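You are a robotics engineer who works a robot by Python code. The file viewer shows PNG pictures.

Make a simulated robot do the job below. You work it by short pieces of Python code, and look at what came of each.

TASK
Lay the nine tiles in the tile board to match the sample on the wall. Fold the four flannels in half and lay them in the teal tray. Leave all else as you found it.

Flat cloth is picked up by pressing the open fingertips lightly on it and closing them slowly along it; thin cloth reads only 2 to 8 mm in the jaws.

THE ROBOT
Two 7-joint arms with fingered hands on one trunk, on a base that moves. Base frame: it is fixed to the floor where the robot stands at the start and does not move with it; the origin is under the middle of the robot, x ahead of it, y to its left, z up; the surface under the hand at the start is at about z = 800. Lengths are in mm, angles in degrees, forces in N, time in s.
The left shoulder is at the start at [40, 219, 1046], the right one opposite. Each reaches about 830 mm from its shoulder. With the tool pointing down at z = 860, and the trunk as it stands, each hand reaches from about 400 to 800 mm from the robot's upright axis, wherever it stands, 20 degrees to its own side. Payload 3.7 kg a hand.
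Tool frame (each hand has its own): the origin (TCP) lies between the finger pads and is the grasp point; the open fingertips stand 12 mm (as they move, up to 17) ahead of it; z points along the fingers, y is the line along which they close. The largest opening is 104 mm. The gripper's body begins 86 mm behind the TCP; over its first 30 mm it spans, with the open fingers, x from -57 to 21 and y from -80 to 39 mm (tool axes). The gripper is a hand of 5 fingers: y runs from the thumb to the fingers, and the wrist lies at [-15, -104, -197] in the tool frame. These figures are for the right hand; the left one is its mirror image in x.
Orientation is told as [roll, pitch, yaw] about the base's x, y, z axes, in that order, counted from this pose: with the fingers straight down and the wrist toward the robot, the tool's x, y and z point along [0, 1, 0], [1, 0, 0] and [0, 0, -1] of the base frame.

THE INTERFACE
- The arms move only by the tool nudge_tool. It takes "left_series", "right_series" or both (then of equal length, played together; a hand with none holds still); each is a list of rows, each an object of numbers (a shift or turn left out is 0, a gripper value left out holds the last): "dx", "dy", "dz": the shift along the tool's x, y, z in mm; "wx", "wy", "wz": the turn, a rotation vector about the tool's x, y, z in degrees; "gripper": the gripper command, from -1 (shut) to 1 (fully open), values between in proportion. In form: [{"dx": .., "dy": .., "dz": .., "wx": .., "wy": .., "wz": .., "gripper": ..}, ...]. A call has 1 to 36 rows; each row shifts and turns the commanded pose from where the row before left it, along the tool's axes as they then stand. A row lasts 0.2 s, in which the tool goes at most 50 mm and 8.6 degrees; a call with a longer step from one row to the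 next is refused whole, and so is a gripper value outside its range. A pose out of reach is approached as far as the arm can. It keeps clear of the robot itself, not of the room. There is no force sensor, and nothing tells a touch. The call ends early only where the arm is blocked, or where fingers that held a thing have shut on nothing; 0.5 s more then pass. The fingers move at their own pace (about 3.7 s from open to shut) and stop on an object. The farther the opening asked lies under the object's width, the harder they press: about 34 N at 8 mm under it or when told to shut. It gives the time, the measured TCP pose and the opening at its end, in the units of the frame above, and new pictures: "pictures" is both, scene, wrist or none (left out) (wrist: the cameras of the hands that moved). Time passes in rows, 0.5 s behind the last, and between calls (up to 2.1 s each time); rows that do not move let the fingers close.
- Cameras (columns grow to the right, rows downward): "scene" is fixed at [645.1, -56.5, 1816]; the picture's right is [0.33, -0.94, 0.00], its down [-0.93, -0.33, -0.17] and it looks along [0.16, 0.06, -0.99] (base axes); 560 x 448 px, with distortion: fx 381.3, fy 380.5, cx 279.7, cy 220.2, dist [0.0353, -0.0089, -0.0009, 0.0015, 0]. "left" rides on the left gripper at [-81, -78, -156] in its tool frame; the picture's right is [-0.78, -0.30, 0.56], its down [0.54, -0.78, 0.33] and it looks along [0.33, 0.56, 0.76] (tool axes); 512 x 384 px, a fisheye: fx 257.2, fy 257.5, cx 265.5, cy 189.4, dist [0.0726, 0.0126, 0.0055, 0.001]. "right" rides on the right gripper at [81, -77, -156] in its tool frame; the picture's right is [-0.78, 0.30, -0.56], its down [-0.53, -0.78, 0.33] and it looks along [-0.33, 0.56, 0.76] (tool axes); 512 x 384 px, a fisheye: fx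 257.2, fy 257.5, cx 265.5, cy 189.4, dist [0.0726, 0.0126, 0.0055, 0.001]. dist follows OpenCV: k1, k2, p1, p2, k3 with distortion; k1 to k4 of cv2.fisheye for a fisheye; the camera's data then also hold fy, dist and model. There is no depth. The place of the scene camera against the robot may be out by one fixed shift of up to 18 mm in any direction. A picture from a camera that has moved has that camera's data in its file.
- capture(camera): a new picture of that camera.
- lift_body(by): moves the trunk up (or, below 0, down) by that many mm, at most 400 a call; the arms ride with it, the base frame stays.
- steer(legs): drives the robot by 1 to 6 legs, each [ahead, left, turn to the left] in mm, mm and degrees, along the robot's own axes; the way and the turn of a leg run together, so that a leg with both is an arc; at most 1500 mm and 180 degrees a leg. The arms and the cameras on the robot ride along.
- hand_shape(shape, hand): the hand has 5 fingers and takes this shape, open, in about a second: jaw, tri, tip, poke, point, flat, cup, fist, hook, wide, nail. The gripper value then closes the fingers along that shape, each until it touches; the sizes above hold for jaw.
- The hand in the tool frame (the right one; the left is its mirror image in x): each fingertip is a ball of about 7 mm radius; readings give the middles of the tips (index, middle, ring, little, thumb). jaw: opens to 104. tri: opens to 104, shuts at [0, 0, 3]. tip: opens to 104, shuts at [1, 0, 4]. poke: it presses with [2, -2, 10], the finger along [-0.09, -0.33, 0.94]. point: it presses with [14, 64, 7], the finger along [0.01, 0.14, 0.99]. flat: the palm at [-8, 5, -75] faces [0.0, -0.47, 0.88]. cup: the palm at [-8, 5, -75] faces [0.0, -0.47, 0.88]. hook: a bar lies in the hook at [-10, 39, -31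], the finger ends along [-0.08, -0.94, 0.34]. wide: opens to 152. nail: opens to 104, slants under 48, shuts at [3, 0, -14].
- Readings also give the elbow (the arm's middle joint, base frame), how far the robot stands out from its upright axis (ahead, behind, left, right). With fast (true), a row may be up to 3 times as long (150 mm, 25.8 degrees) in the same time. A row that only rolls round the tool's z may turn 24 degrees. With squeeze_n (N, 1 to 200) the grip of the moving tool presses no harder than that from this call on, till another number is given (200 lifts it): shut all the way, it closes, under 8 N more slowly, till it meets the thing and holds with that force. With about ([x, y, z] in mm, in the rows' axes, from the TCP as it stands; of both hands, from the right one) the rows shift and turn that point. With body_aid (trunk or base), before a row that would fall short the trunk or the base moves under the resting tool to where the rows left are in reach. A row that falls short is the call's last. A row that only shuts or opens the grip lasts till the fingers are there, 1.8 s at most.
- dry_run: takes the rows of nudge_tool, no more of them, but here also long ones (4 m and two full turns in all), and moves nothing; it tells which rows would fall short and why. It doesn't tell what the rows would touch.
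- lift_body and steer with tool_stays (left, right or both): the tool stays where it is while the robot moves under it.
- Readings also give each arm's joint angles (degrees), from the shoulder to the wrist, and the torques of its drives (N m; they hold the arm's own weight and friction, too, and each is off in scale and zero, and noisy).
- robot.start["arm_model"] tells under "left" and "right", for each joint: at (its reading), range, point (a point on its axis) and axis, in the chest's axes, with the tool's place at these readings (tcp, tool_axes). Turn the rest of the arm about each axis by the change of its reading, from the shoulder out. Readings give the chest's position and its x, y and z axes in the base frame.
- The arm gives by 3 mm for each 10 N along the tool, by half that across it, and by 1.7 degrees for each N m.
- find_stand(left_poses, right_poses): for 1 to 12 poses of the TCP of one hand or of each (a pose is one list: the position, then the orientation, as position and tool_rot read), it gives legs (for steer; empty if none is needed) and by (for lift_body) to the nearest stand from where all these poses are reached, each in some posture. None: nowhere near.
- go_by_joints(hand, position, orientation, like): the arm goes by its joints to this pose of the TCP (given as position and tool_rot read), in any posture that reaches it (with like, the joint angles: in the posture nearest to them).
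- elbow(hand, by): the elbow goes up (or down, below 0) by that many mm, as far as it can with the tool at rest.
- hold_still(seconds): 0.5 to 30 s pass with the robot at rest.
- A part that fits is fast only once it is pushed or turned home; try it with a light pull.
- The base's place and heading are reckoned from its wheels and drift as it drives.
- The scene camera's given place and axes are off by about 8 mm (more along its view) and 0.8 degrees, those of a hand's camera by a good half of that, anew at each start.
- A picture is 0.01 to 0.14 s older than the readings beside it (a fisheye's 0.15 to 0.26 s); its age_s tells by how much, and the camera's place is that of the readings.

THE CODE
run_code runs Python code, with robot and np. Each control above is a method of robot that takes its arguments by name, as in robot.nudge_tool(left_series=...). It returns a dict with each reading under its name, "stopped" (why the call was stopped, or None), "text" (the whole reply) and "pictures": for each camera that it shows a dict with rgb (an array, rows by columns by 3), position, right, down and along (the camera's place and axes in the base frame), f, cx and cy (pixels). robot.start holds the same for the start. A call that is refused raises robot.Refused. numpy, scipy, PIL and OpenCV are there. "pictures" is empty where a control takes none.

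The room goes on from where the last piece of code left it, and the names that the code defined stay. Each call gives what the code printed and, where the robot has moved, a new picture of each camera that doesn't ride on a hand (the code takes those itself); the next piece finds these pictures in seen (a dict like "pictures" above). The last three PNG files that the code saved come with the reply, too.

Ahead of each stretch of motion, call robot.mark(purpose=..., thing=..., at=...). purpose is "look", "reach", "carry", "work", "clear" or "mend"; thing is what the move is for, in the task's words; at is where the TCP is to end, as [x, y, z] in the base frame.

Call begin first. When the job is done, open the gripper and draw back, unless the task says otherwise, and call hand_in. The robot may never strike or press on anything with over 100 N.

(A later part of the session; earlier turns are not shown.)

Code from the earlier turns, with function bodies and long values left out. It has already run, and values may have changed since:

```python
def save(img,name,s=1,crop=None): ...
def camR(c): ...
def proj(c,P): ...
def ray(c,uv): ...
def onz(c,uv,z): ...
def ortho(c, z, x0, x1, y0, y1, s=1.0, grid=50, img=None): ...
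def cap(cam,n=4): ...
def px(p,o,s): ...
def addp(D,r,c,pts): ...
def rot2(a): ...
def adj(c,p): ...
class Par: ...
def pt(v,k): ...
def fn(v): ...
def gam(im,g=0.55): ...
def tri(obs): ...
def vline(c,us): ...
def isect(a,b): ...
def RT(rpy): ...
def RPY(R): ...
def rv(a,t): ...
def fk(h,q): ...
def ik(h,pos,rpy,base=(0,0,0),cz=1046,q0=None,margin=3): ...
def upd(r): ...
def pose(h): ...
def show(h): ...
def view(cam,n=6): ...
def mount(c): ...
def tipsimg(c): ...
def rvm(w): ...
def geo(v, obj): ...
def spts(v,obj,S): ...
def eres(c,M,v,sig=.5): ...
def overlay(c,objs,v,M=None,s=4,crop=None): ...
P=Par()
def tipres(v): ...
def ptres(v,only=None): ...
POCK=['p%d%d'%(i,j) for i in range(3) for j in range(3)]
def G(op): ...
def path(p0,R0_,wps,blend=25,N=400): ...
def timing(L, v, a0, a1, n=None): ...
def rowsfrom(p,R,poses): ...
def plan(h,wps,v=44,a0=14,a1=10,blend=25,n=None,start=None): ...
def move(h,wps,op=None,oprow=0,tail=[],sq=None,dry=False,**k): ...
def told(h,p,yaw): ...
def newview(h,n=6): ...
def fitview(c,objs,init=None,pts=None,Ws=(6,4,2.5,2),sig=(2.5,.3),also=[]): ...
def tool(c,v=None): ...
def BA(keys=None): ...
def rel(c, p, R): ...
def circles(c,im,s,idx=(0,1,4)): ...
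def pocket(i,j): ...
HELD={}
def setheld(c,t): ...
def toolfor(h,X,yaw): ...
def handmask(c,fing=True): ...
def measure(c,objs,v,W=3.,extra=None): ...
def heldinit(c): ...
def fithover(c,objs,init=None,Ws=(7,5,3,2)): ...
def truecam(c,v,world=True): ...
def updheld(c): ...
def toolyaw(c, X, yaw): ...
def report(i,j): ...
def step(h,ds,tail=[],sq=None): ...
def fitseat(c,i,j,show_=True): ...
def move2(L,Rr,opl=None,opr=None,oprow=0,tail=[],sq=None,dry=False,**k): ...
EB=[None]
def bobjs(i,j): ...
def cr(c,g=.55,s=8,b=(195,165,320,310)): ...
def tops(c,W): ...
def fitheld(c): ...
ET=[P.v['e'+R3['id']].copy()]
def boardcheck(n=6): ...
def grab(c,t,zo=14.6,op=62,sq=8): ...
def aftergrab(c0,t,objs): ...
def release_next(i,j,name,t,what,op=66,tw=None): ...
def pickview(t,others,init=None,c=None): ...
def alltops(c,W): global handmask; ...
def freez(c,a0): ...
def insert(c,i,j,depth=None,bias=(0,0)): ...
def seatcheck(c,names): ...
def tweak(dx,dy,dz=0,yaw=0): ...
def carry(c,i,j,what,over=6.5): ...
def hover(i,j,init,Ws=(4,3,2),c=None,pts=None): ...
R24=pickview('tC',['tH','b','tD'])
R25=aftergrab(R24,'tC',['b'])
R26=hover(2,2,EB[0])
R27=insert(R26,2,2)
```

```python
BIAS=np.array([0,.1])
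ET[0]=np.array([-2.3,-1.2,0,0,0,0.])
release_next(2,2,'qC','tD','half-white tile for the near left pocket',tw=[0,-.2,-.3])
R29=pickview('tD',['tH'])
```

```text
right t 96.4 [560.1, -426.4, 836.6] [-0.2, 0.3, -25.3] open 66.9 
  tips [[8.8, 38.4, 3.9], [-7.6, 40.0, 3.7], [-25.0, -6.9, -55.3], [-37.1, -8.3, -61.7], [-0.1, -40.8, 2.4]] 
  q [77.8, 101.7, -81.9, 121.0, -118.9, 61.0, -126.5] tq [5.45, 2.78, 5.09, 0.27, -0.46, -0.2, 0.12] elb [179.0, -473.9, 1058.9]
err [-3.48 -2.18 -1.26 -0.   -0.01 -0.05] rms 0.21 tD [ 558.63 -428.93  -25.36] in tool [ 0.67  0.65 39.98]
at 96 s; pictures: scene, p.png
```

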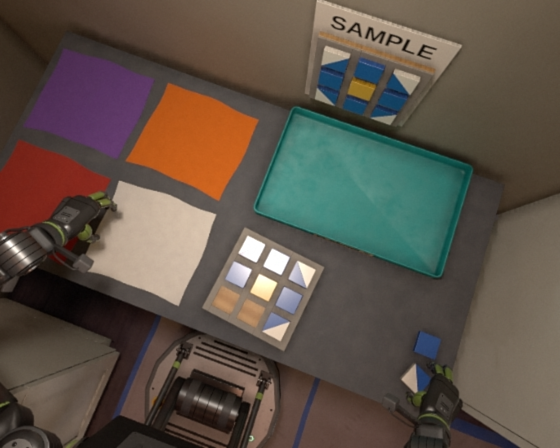

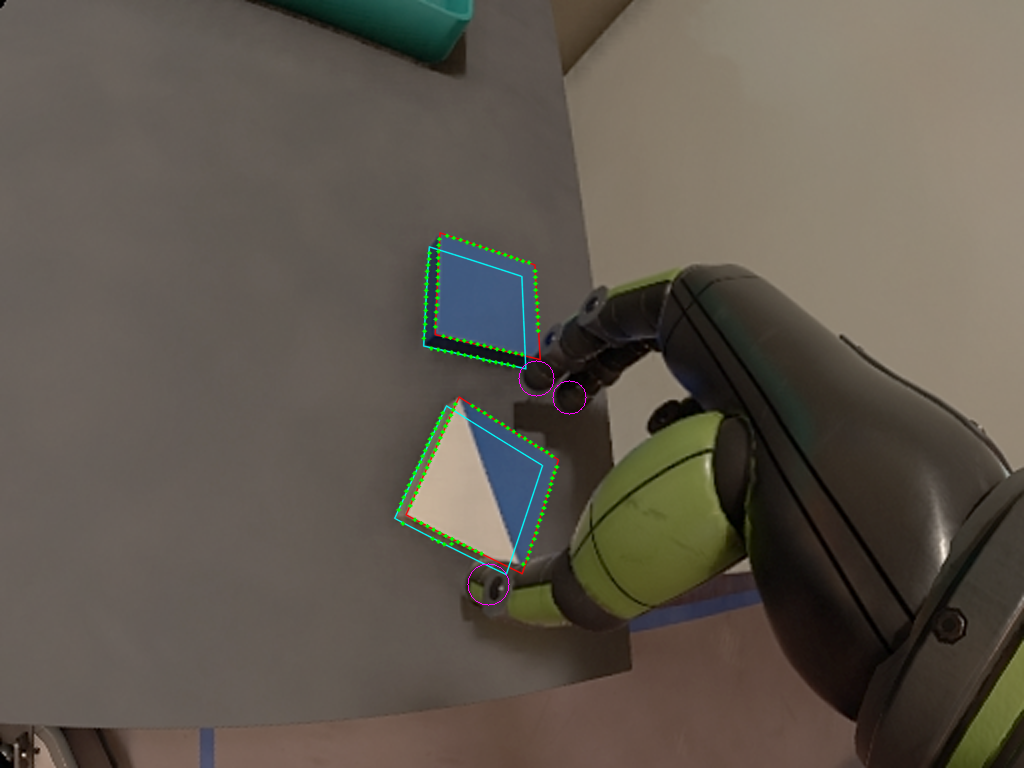

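```python
assert grab(R29,'tD',zo=15.0); R30=aftergrab(R29,'tD',['tH'])
carry(R30,2,0,'half-white tile to the near left pocket'); R31=hover(2,0,EB[0])
save(overlay(R31,['b','h']+POCK,P.v,R31['M'],2),'p.png')
```

```text
grip [561.2, -426.3, 811.1] aim [ 560.81 -426.1   811.61] open 45.5 [5.84, 3.56, 5.22, 0.39, -0.39, -0.26, 0.07]
err [-2.5  -0.26 -0.77  0.08 -0.26  0.12] tile [ 557.42 -428.78  797.52   -0.01   -0.04  -25.11] in tool [-2.5  -1.58 14.91] rms 0.11 31
right t 103.9 [578.2, 76.1, 834.9] [0.1, 0.2, -6.8] open 45.1 
  tips [[8.5, 26.7, 4.1], [-8.0, 27.6, 4.0], [-26.2, -3.5, -66.1], [-36.7, -5.6, -70.6], [1.1, -35.6, 3.6]] 
  q [94.5, 13.4, -96.7, 120.1, -122.9, 97.6, -66.9] tq [14.28, 1.11, 4.48, 0.23, -0.69, 0.46, 0.12] elb [533.9, -213.1, 1069.0]
aim [579.87  76.42 833.56] [ 0.01  0.28 -7.16]
view err [ 0.23  1.6  -2.11 -0.03 -0.02 -0.02] [0.18 0.2  0.65] rms 0.41 53 | tile rms 0.14 32 in tool [-1.83 -2.76 15.1 ] was [-2.5  -1.58 14.91] []
tile - pocket (board axes) [-2.03 -0.43] over rim 7.08 yaw -0.42 tilt [0.27 0.21]
at 104 s; pictures: scene, g.png, r.png, p.png
```

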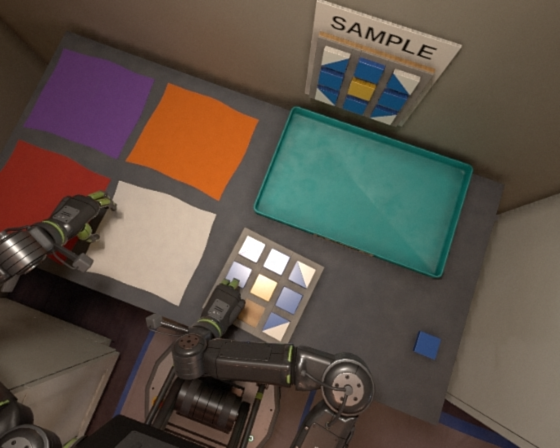

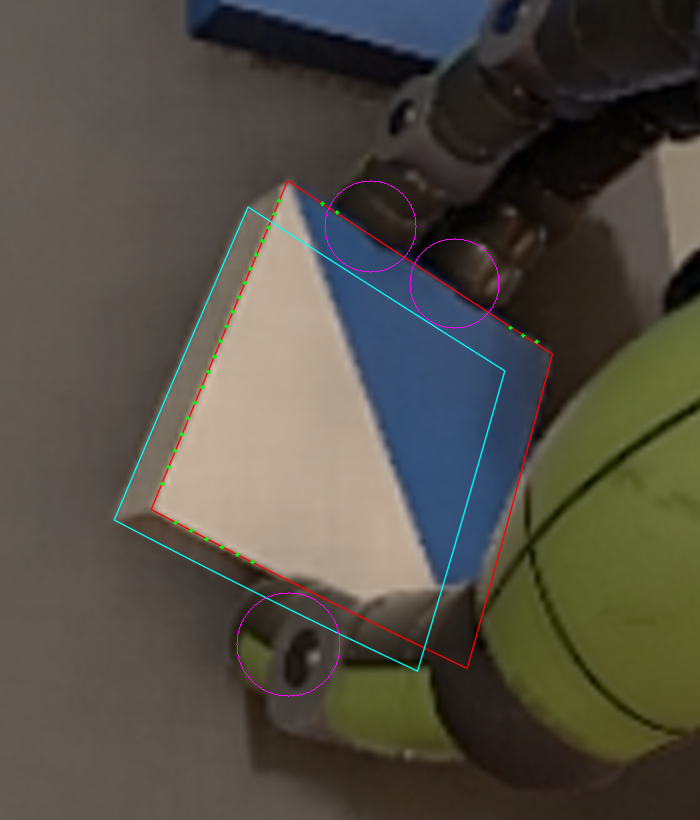

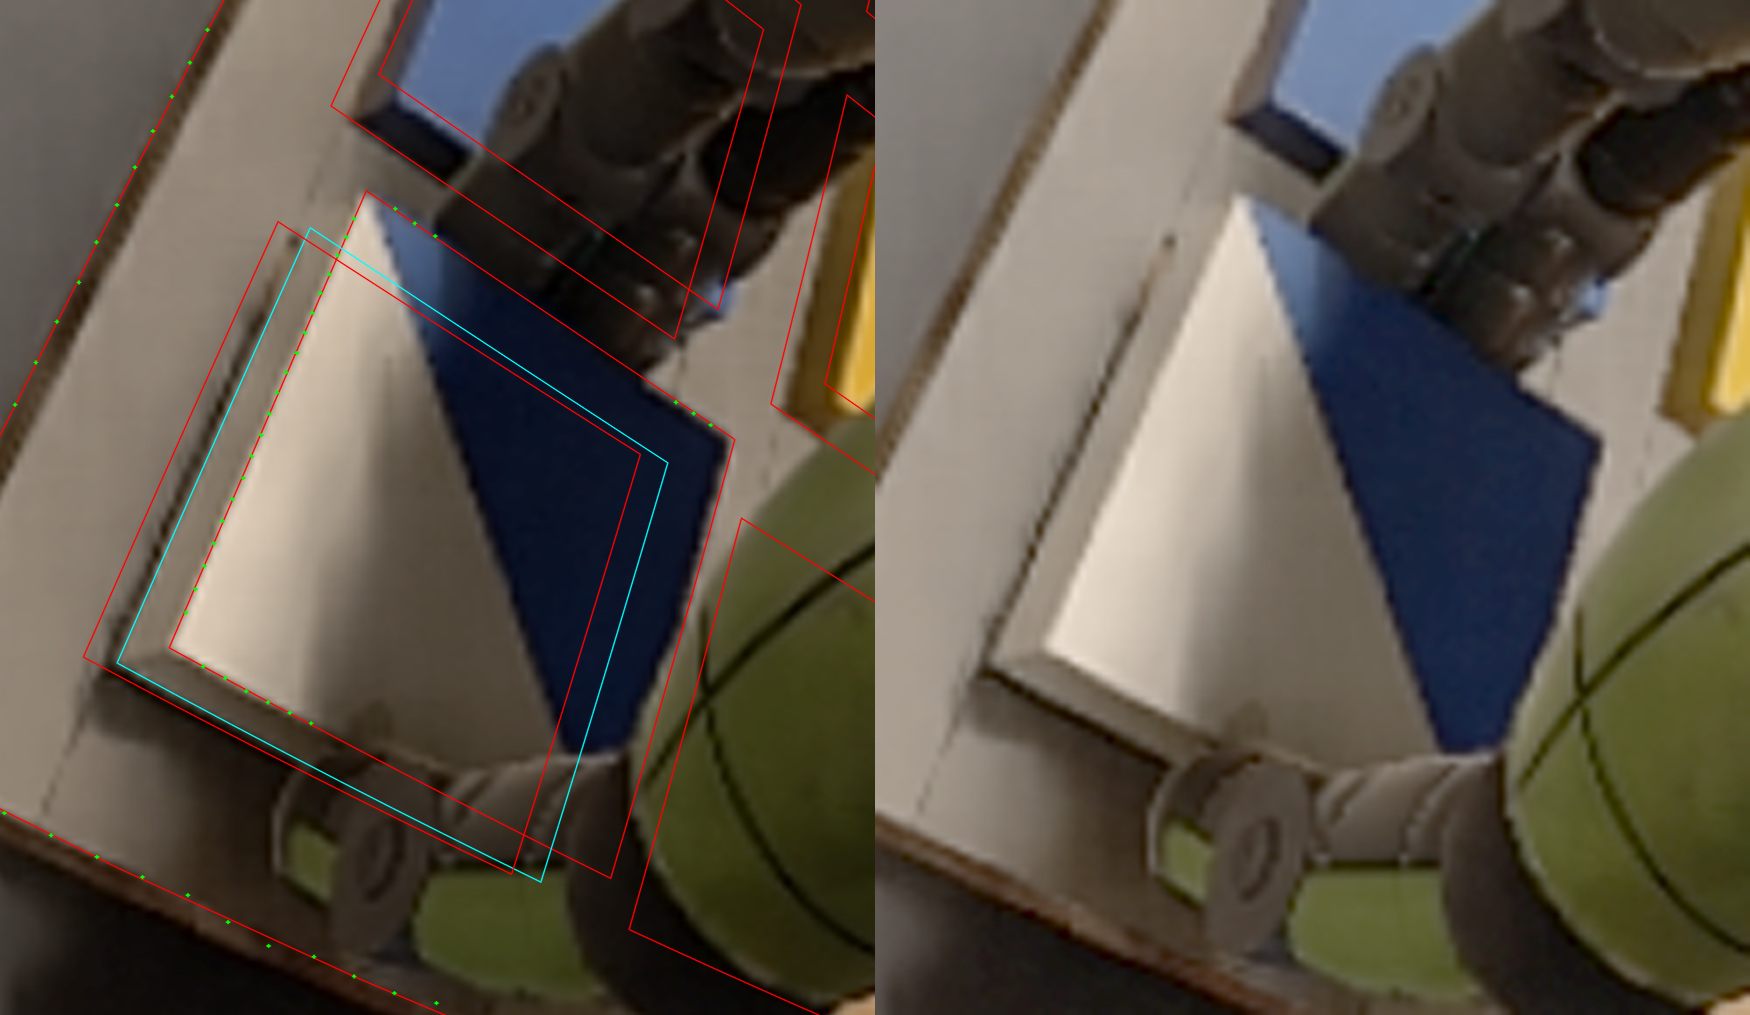

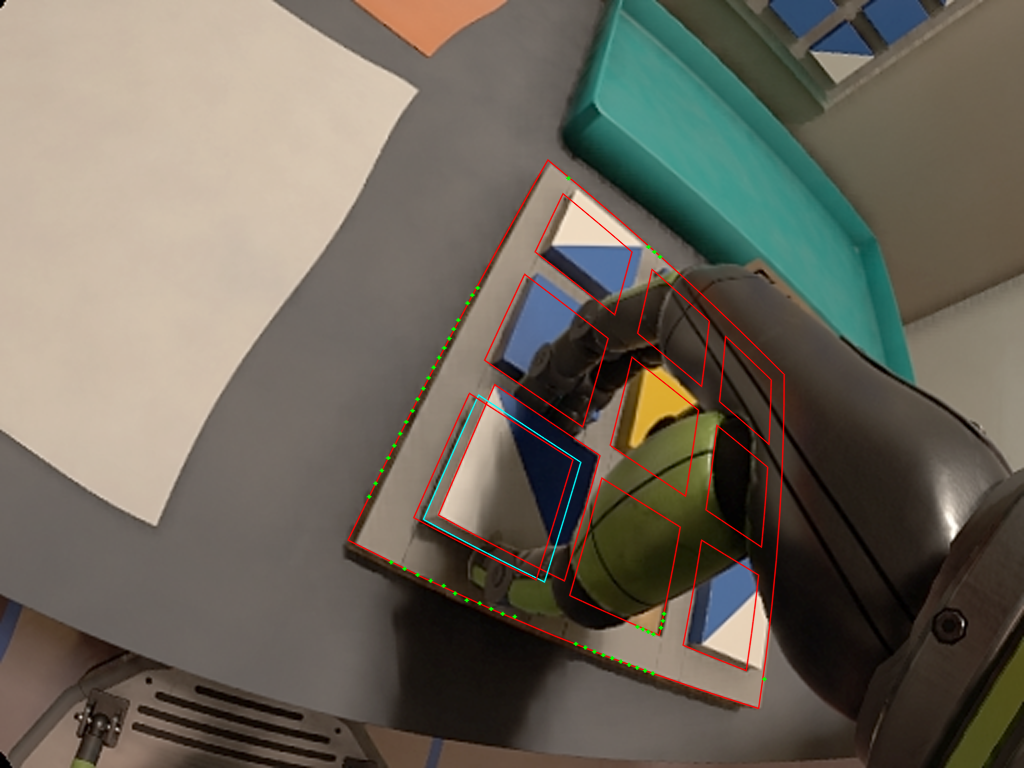

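```python
def ptfit(c,pts,init):
    k='e'+c['id']; P.add(k,init,[2.5]*3+[.08]*3,[0,0,0,-.05,.03,-.03])
    P.solve(lambda v:(proj(truecam(c,v),[pt(v,q) for q in pts])-np.array(list(pts.values()))).ravel()/.4,[k]); print('pts',P.v[k]); return P.v[k].copy()
pts={k:px(u,(195,165),7) for k,u in {'p20FL':(292,234),'p20NL':(103,672),'p10NL':(351,121),'p11NL':(786,413)}.items()}
pts.update({k:px(u,(0,0),2) for k,u in {'bFL':(551,160),'fWFR':(418,91),'fWNR':(157,526)}.items()})
R31=hover(2,0,ptfit(R31,pts,EB[0]),(1.75,1.75),c=R31,pts=pts)
```

```text
pts [ 0.56  4.45 -1.61  0.02  0.07 -0.19]
view err [ 0.54  4.36 -1.28 -0.02  0.04 -0.17] [0.15 0.15 0.39] rms 0.24 65 | tile rms 0.14 32 in tool [-1.83 -2.76 15.1 ] was [-2.5  -1.58 14.91] [ 0.25  0.3   0.16 -0.19 -0.8  -0.11 -0.71  0.07 -0.6   1.34  0.76 -0.21 -0.89 -0.35]
tile - pocket (board axes) [-2.09  2.35] over rim 7.92 yaw -0.56 tilt [0.27 0.28]
at 104 s; pictures: r.png
```

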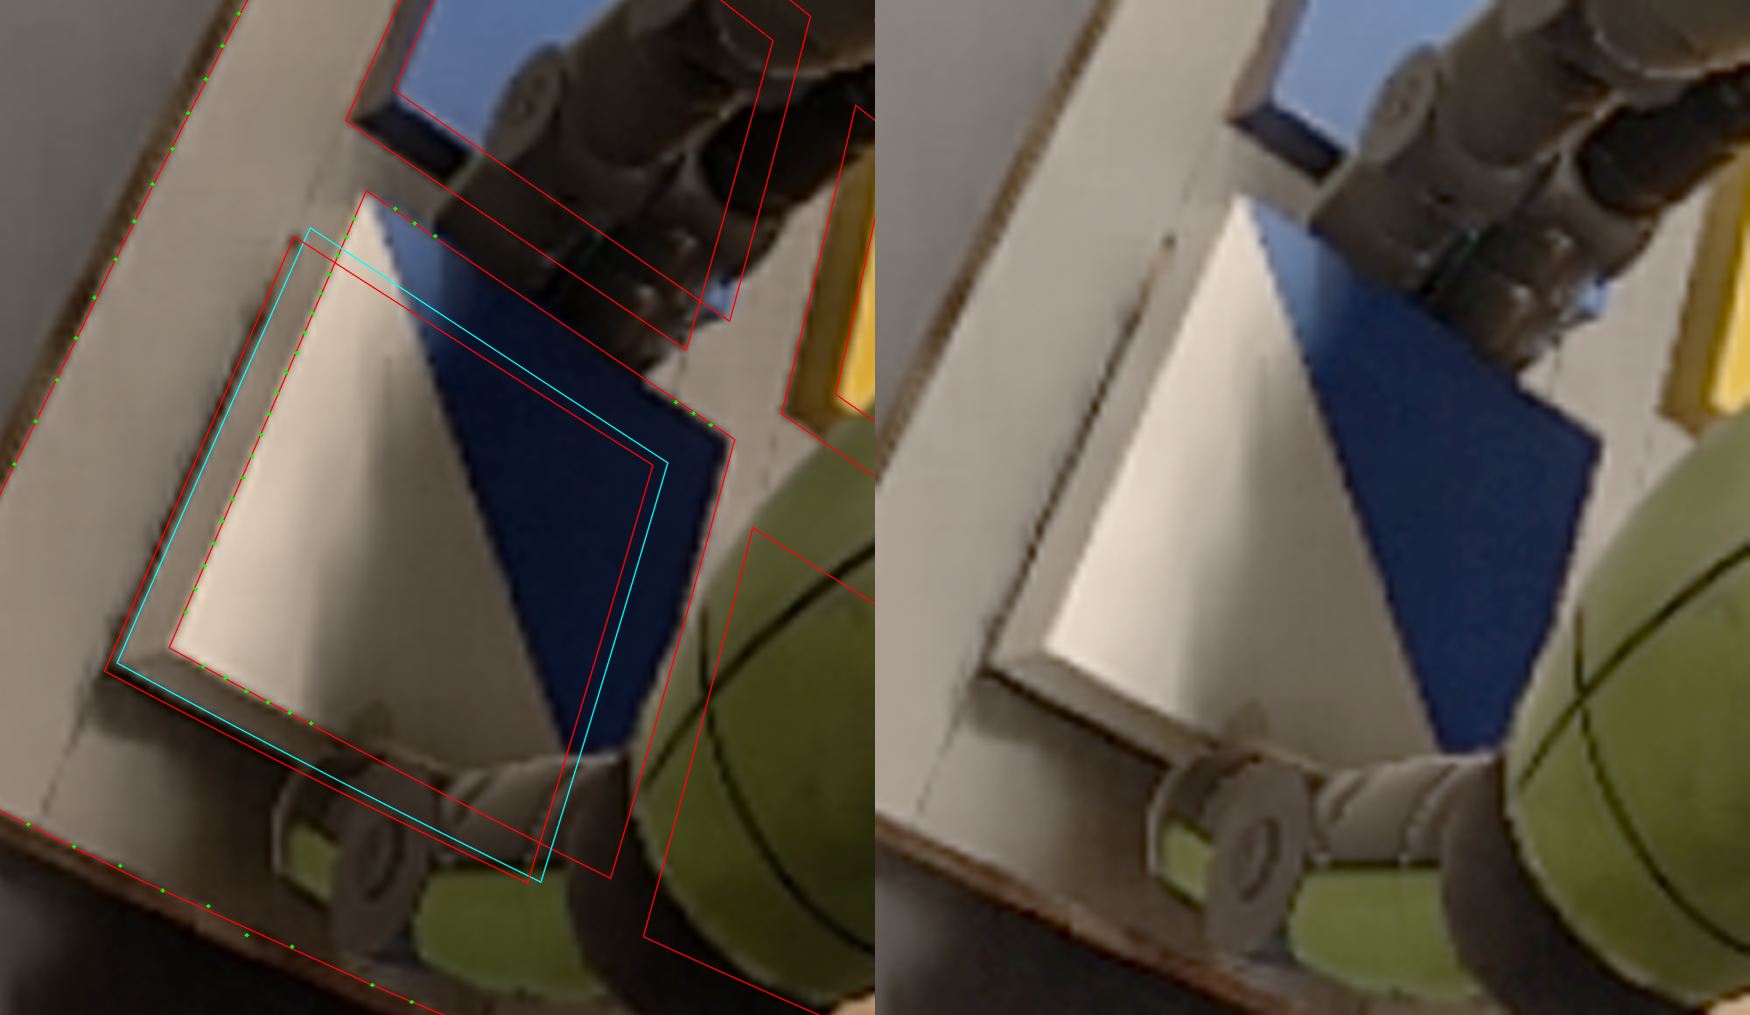

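```python
_hover=hover
def hover(i,j,init,Ws=(4,3,2),c=None,pts=None): return _hover(i,j,init,(2,1.75,1.75) if Ws==(3,2) else Ws,c,pts)
R32=insert(R31,2,0)
```

```text
[579.3, 74.1, 825.8] [14.39, 1.47, 4.22, -0.13, -0.53, 0.44, 0.04] aim [579.99  73.61 825.48] depth 1.5025028224825654
view err [-0.1   2.42 -1.41 -0.05  0.02 -0.07] [0.16 0.17 0.49] rms 0.29 75 | tile rms 0.13 32 in tool [-1.45 -2.18 15.01] was [-1.83 -2.76 15.1 ] []
tile - pocket (board axes) [-0.54 -1.16] over rim -1.21 yaw 0.34 tilt [-0.05  0.06]
at 105 s; pictures: scene, r.png
```

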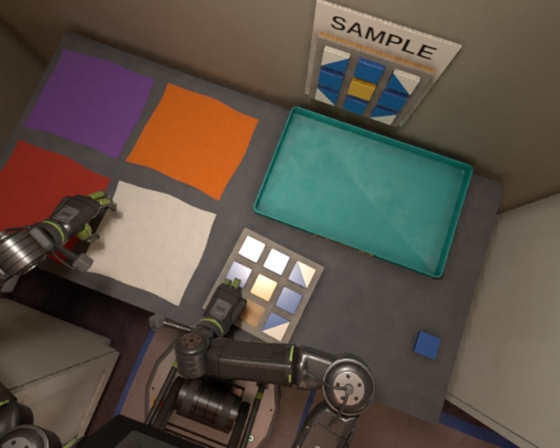

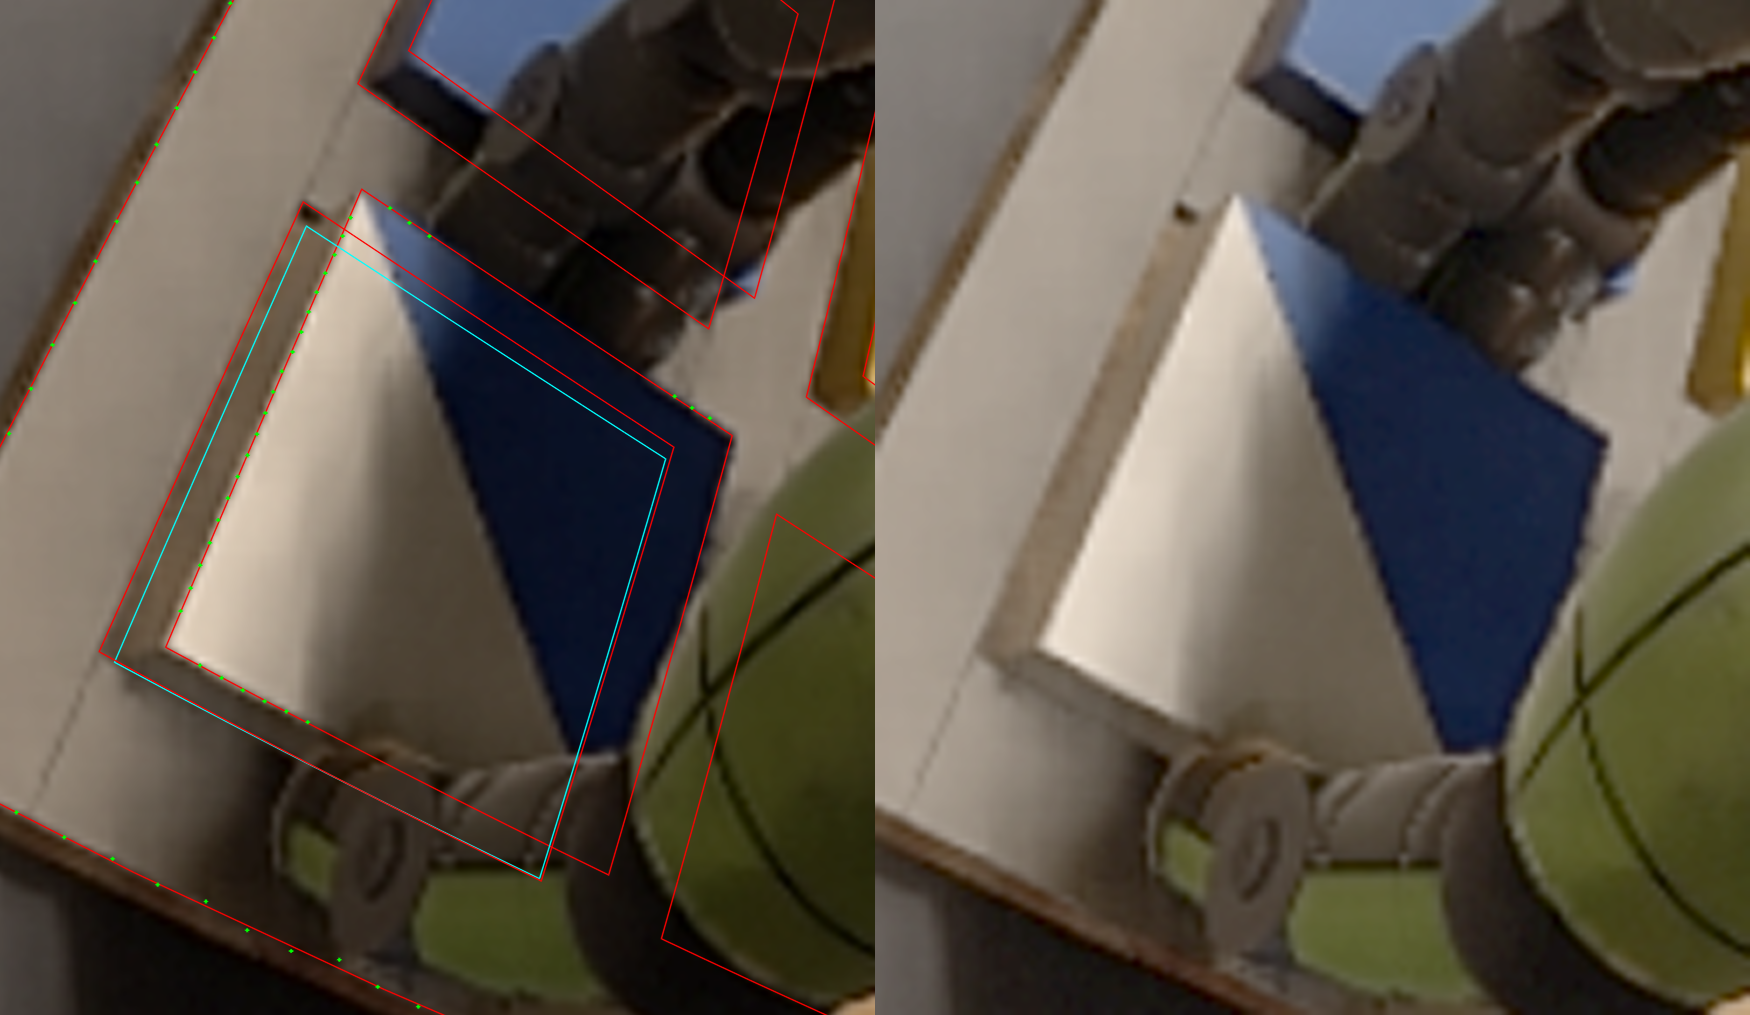

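```python
tweak(.7,1.05,-.3,0); R33=hover(2,0,P.v['e'+R32['id']],(3,2))
```

```text
[580.6, 74.6, 825.6] [13.9, 0.54, 4.48, 0.0, -0.66, 0.34, 0.06]
view err [-1.09  1.93 -1.45 -0.04  0.02 -0.04] [0.15 0.17 0.49] rms 0.26 74 | tile rms 0.1 32 in tool [-1.87 -2.03 15.02] was [-1.83 -2.76 15.1 ] []
tile - pocket (board axes) [-0.09 -1.54] over rim -1.46 yaw 0.6 tilt [0.02 0.16]
at 106 s; pictures: scene, r.png
```

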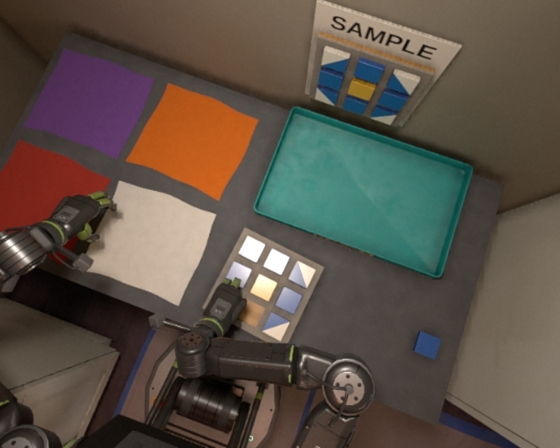

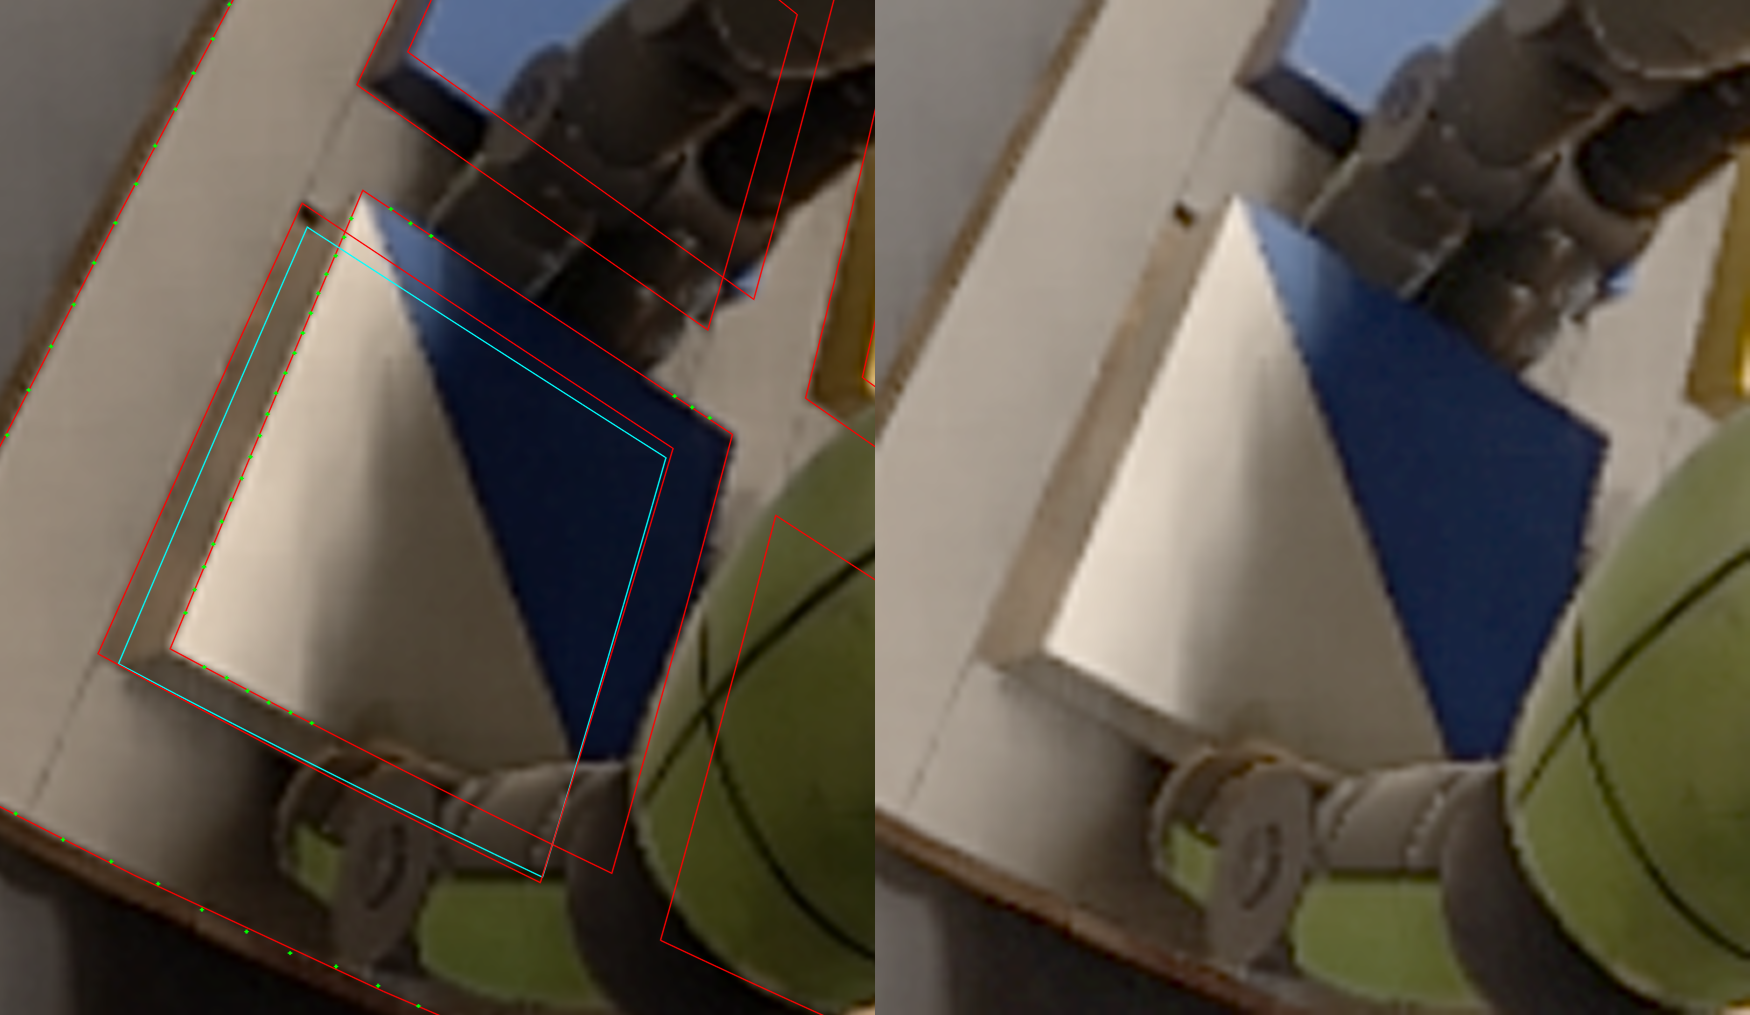

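```python
tweak(.6,1.5,0,-.3); R34=hover(2,0,P.v['e'+R33['id']],(3,2))
```

```text
[581.4, 76.0, 825.7] [13.8, 0.45, 4.51, 0.02, -0.53, 0.43, 0.14]
view err [-0.13  2.04 -1.63 -0.05  0.04  0.21] [0.17 0.18 0.49] rms 0.3 74 | tile rms 0.11 31 in tool [-2.3  -2.05 15.11] was [-1.83 -2.76 15.1 ] []
tile - pocket (board axes) [ 1.44 -0.24] over rim -1.63 yaw 0.2 tilt [0.32 0.4 ]
at 106 s; pictures: scene, r.png
```

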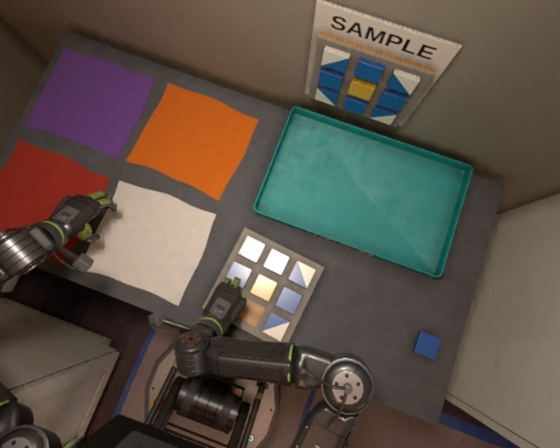

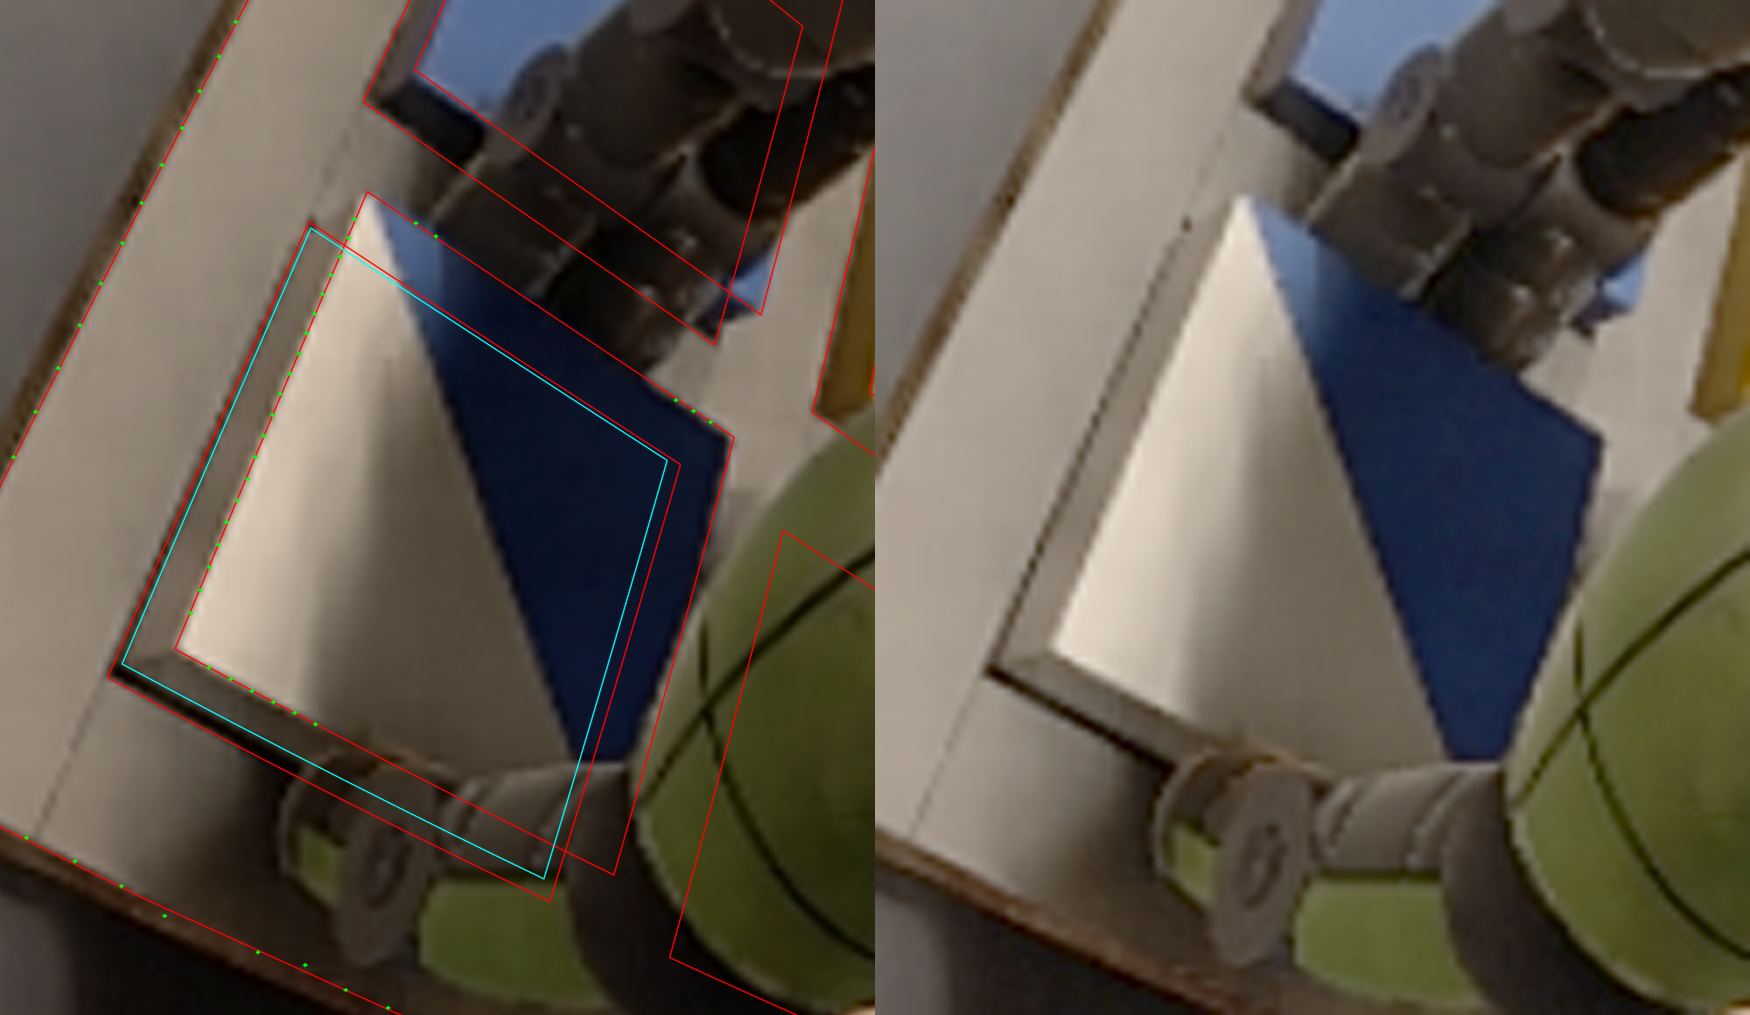

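```python
tweak(-1.1,-.1,-.3,0); R35=hover(2,0,P.v['e'+R34['id']],(3,2))
```

```text
[580.7, 76.0, 826.0] [13.97, 0.48, 4.41, 0.44, -0.49, 0.36, 0.07]
view err [ 0.47  2.45 -1.58 -0.05  0.02 -0.09] [0.16 0.18 0.49] rms 0.28 76 | tile rms 0.11 31 in tool [-2.06 -2.34 15.25] was [-1.83 -2.76 15.1 ] []
tile - pocket (board axes) [0.99 0.41] over rim -1.42 yaw -0.12 tilt [0.33 0.49]
at 107 s; pictures: scene, r.png
```

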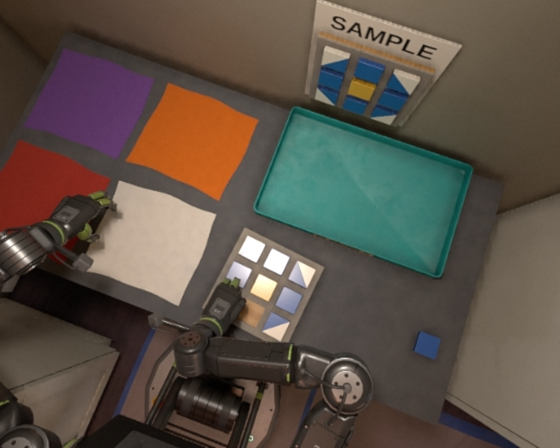

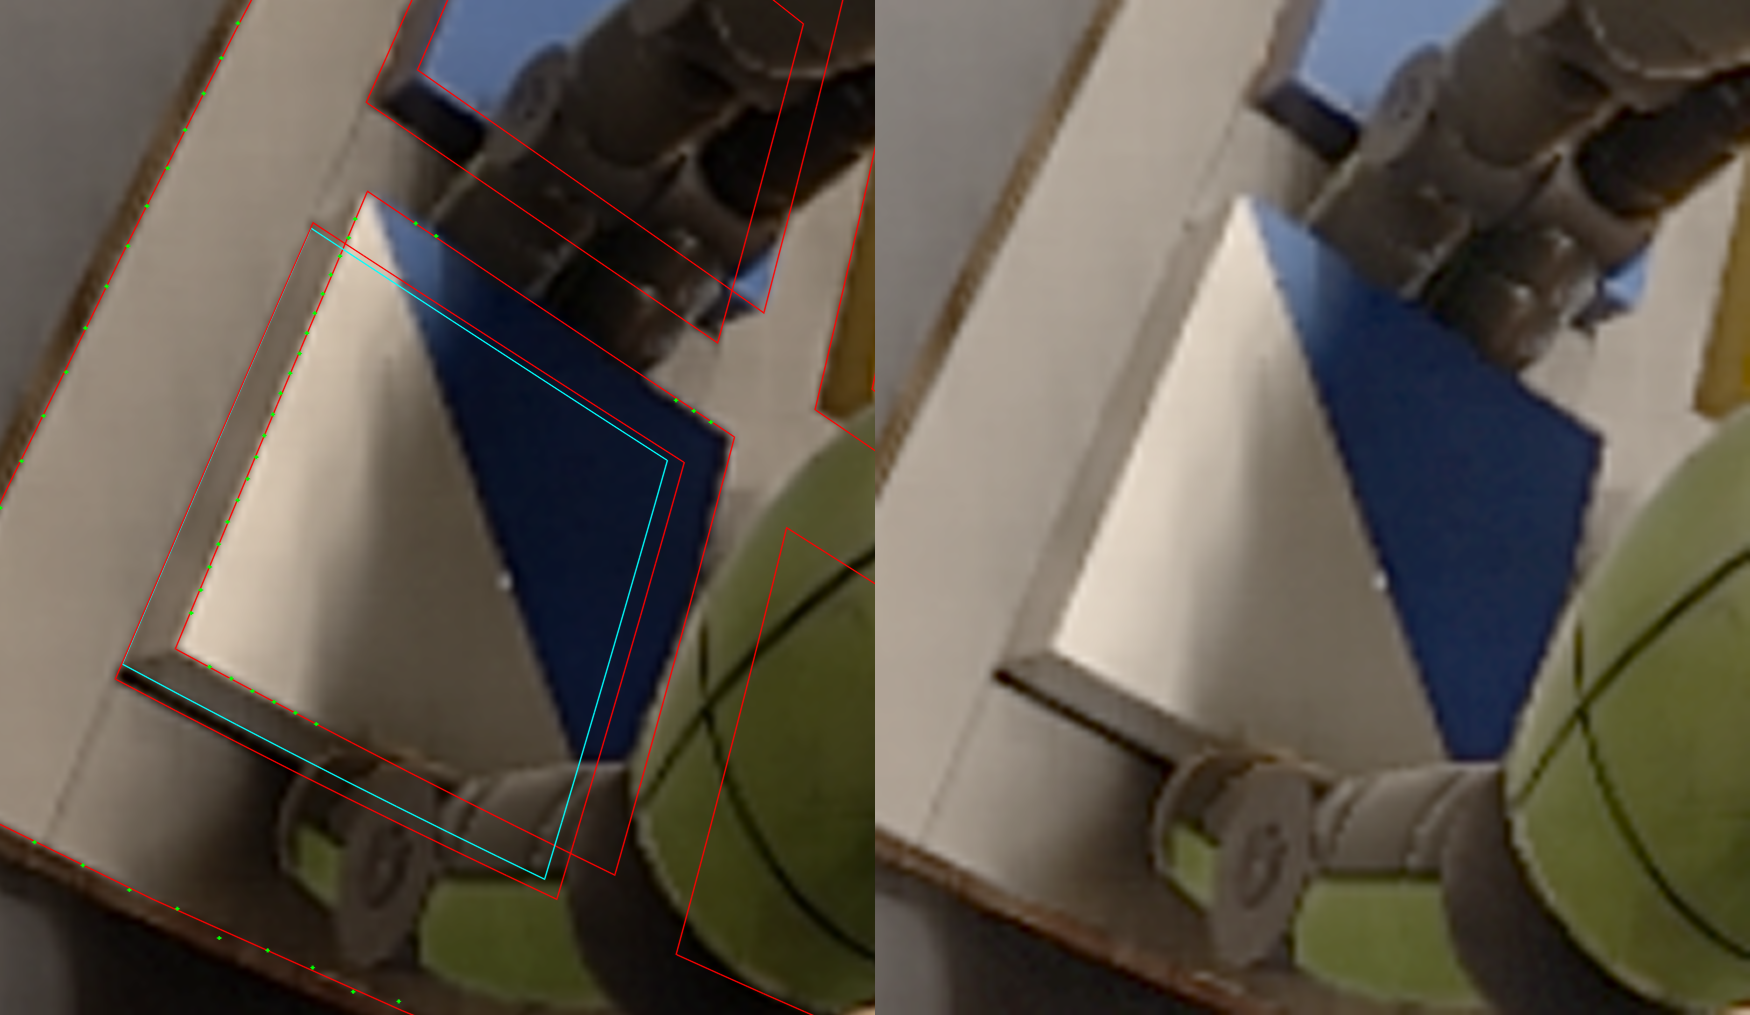

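```python
ET[0]=np.array([-2.3,-1.5,0,0,0,0.])
release_next(2,0,'qD','tH','last blue tile',tw=[-.8,-.7,-.3])
R36=pickview('tH',[])
c,_=boardcheck(); save(c['rgb'],'s.png',6,(190,215,340,360))
```

```text
right t 112.9 [646.1, -429.7, 834.9] [0.1, 0.4, -1.2] open 65.5 
  tips [[9.2, 40.0, 4.5], [-9.0, 40.4, 4.0], [-24.8, -6.8, -56.1], [-35.8, -7.4, -61.0], [-0.5, -41.3, 2.8]] 
  q [91.0, 88.3, -93.3, 98.7, -99.0, 52.0, -165.3] tq [8.36, -0.12, 5.7, 0.05, 0.02, -0.48, 0.08] elb [251.1, -475.1, 1045.9]
err [-1.44 -1.89 -0.4  -0.   -0.   -0.  ] rms 0.24 tH [ 644.73 -432.73   -1.57] in tool [-0.6  -1.03 39.15]
board moved by [ 0.02 -0.   -0.01]
at 113 s; pictures: scene, p.png, s.png
```

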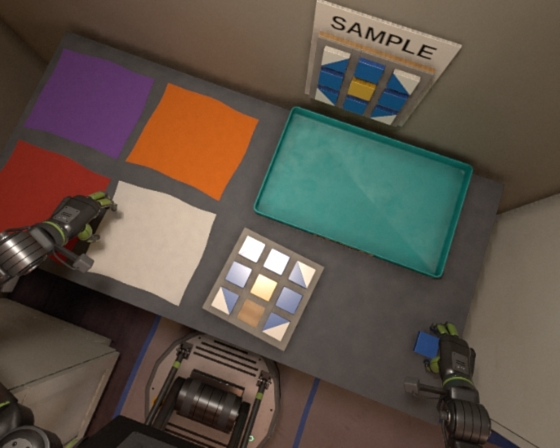

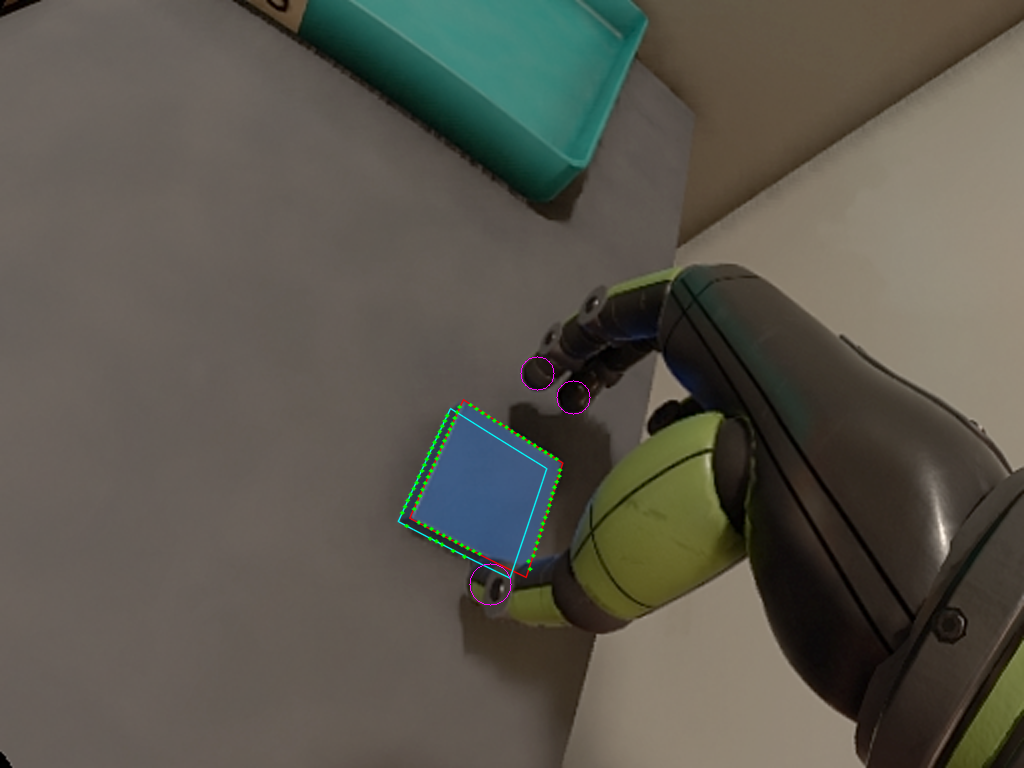

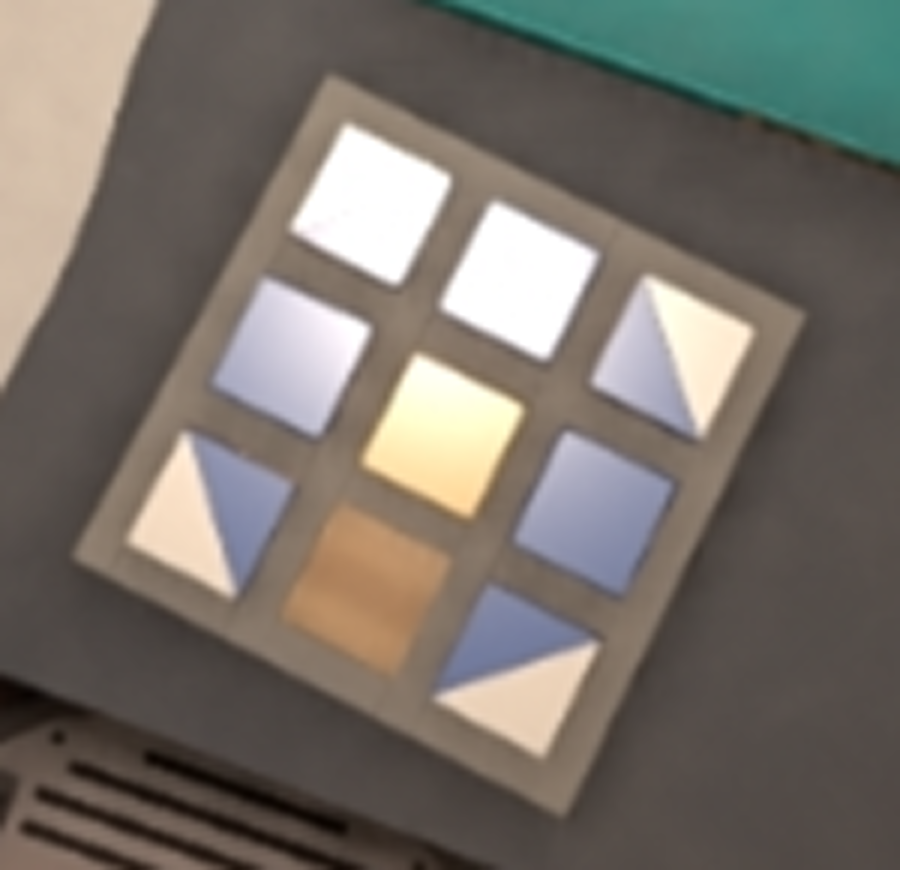

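```python
assert grab(R36,'tH',zo=15.3)
c=newview('right',8); P.add('e'+c['id'],P.v['e'+R36['id']])
P.add('h',np.r_[P.v['tH'][:2],P.v['zt'],0,0,P.v['tH'][2]],[3,3,.5,.2,.2,3])
for W in (4,3,2):
    Mh=tops(c,W); P.solve(lambda v:eres(c,Mh,v,.4),['h'],loss='soft_l1',fs=1)
updheld(c); print(HELD['right'][0],np.std(eres(c,Mh,P.v,1))); R37=c
EB[0]=np.array([-.1,2.8,-1.4,-.05,.03,-.05])
carry(R37,2,1,'last blue tile to the near middle pocket'); R38=hover(2,1,EB[0],(3,2.5,2))
save(overlay(R38,['b','h']+POCK,P.v,R38['M'],3),'p.png')
```

```text
grip [645.3, -430.4, 810.5] aim [ 644.87 -430.2   811.06] open 46.7 [8.67, 1.04, 5.46, 0.39, 0.0, -0.46, 0.08]
[-1.12  1.89 15.41] 0.1902512818427697
right t 120.0 [569.1, 3.6, 834.4] [0.1, 0.4, -6.8] open 46.5 
  tips [[8.6, 29.5, 3.9], [-8.7, 30.4, 4.1], [-25.1, -5.0, -65.0], [-36.8, -4.7, -71.0], [-0.7, -33.0, 3.1]] 
  q [89.8, 28.0, -92.7, 131.2, -126.8, 100.1, -72.4] tq [13.49, 0.7, 4.18, 0.52, -0.68, 0.33, 0.11] elb [511.1, -289.9, 1044.0]
aim [567.06   4.15 833.9 ] [ 0.    0.28 -6.83]
view err [ 0.1   3.6  -1.64 -0.05  0.03 -0.06] [0.12 0.15 0.32] rms 0.18 87 | tile rms 0.12 33 in tool [-1.36  0.98 16.08] was [-1.12  1.89 15.41] []
tile - pocket (board axes) [1.25 0.31] over rim 6.09 yaw -0.22 tilt [0.35 0.68]
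at 120 s; pictures: scene, r.png, p.png
```

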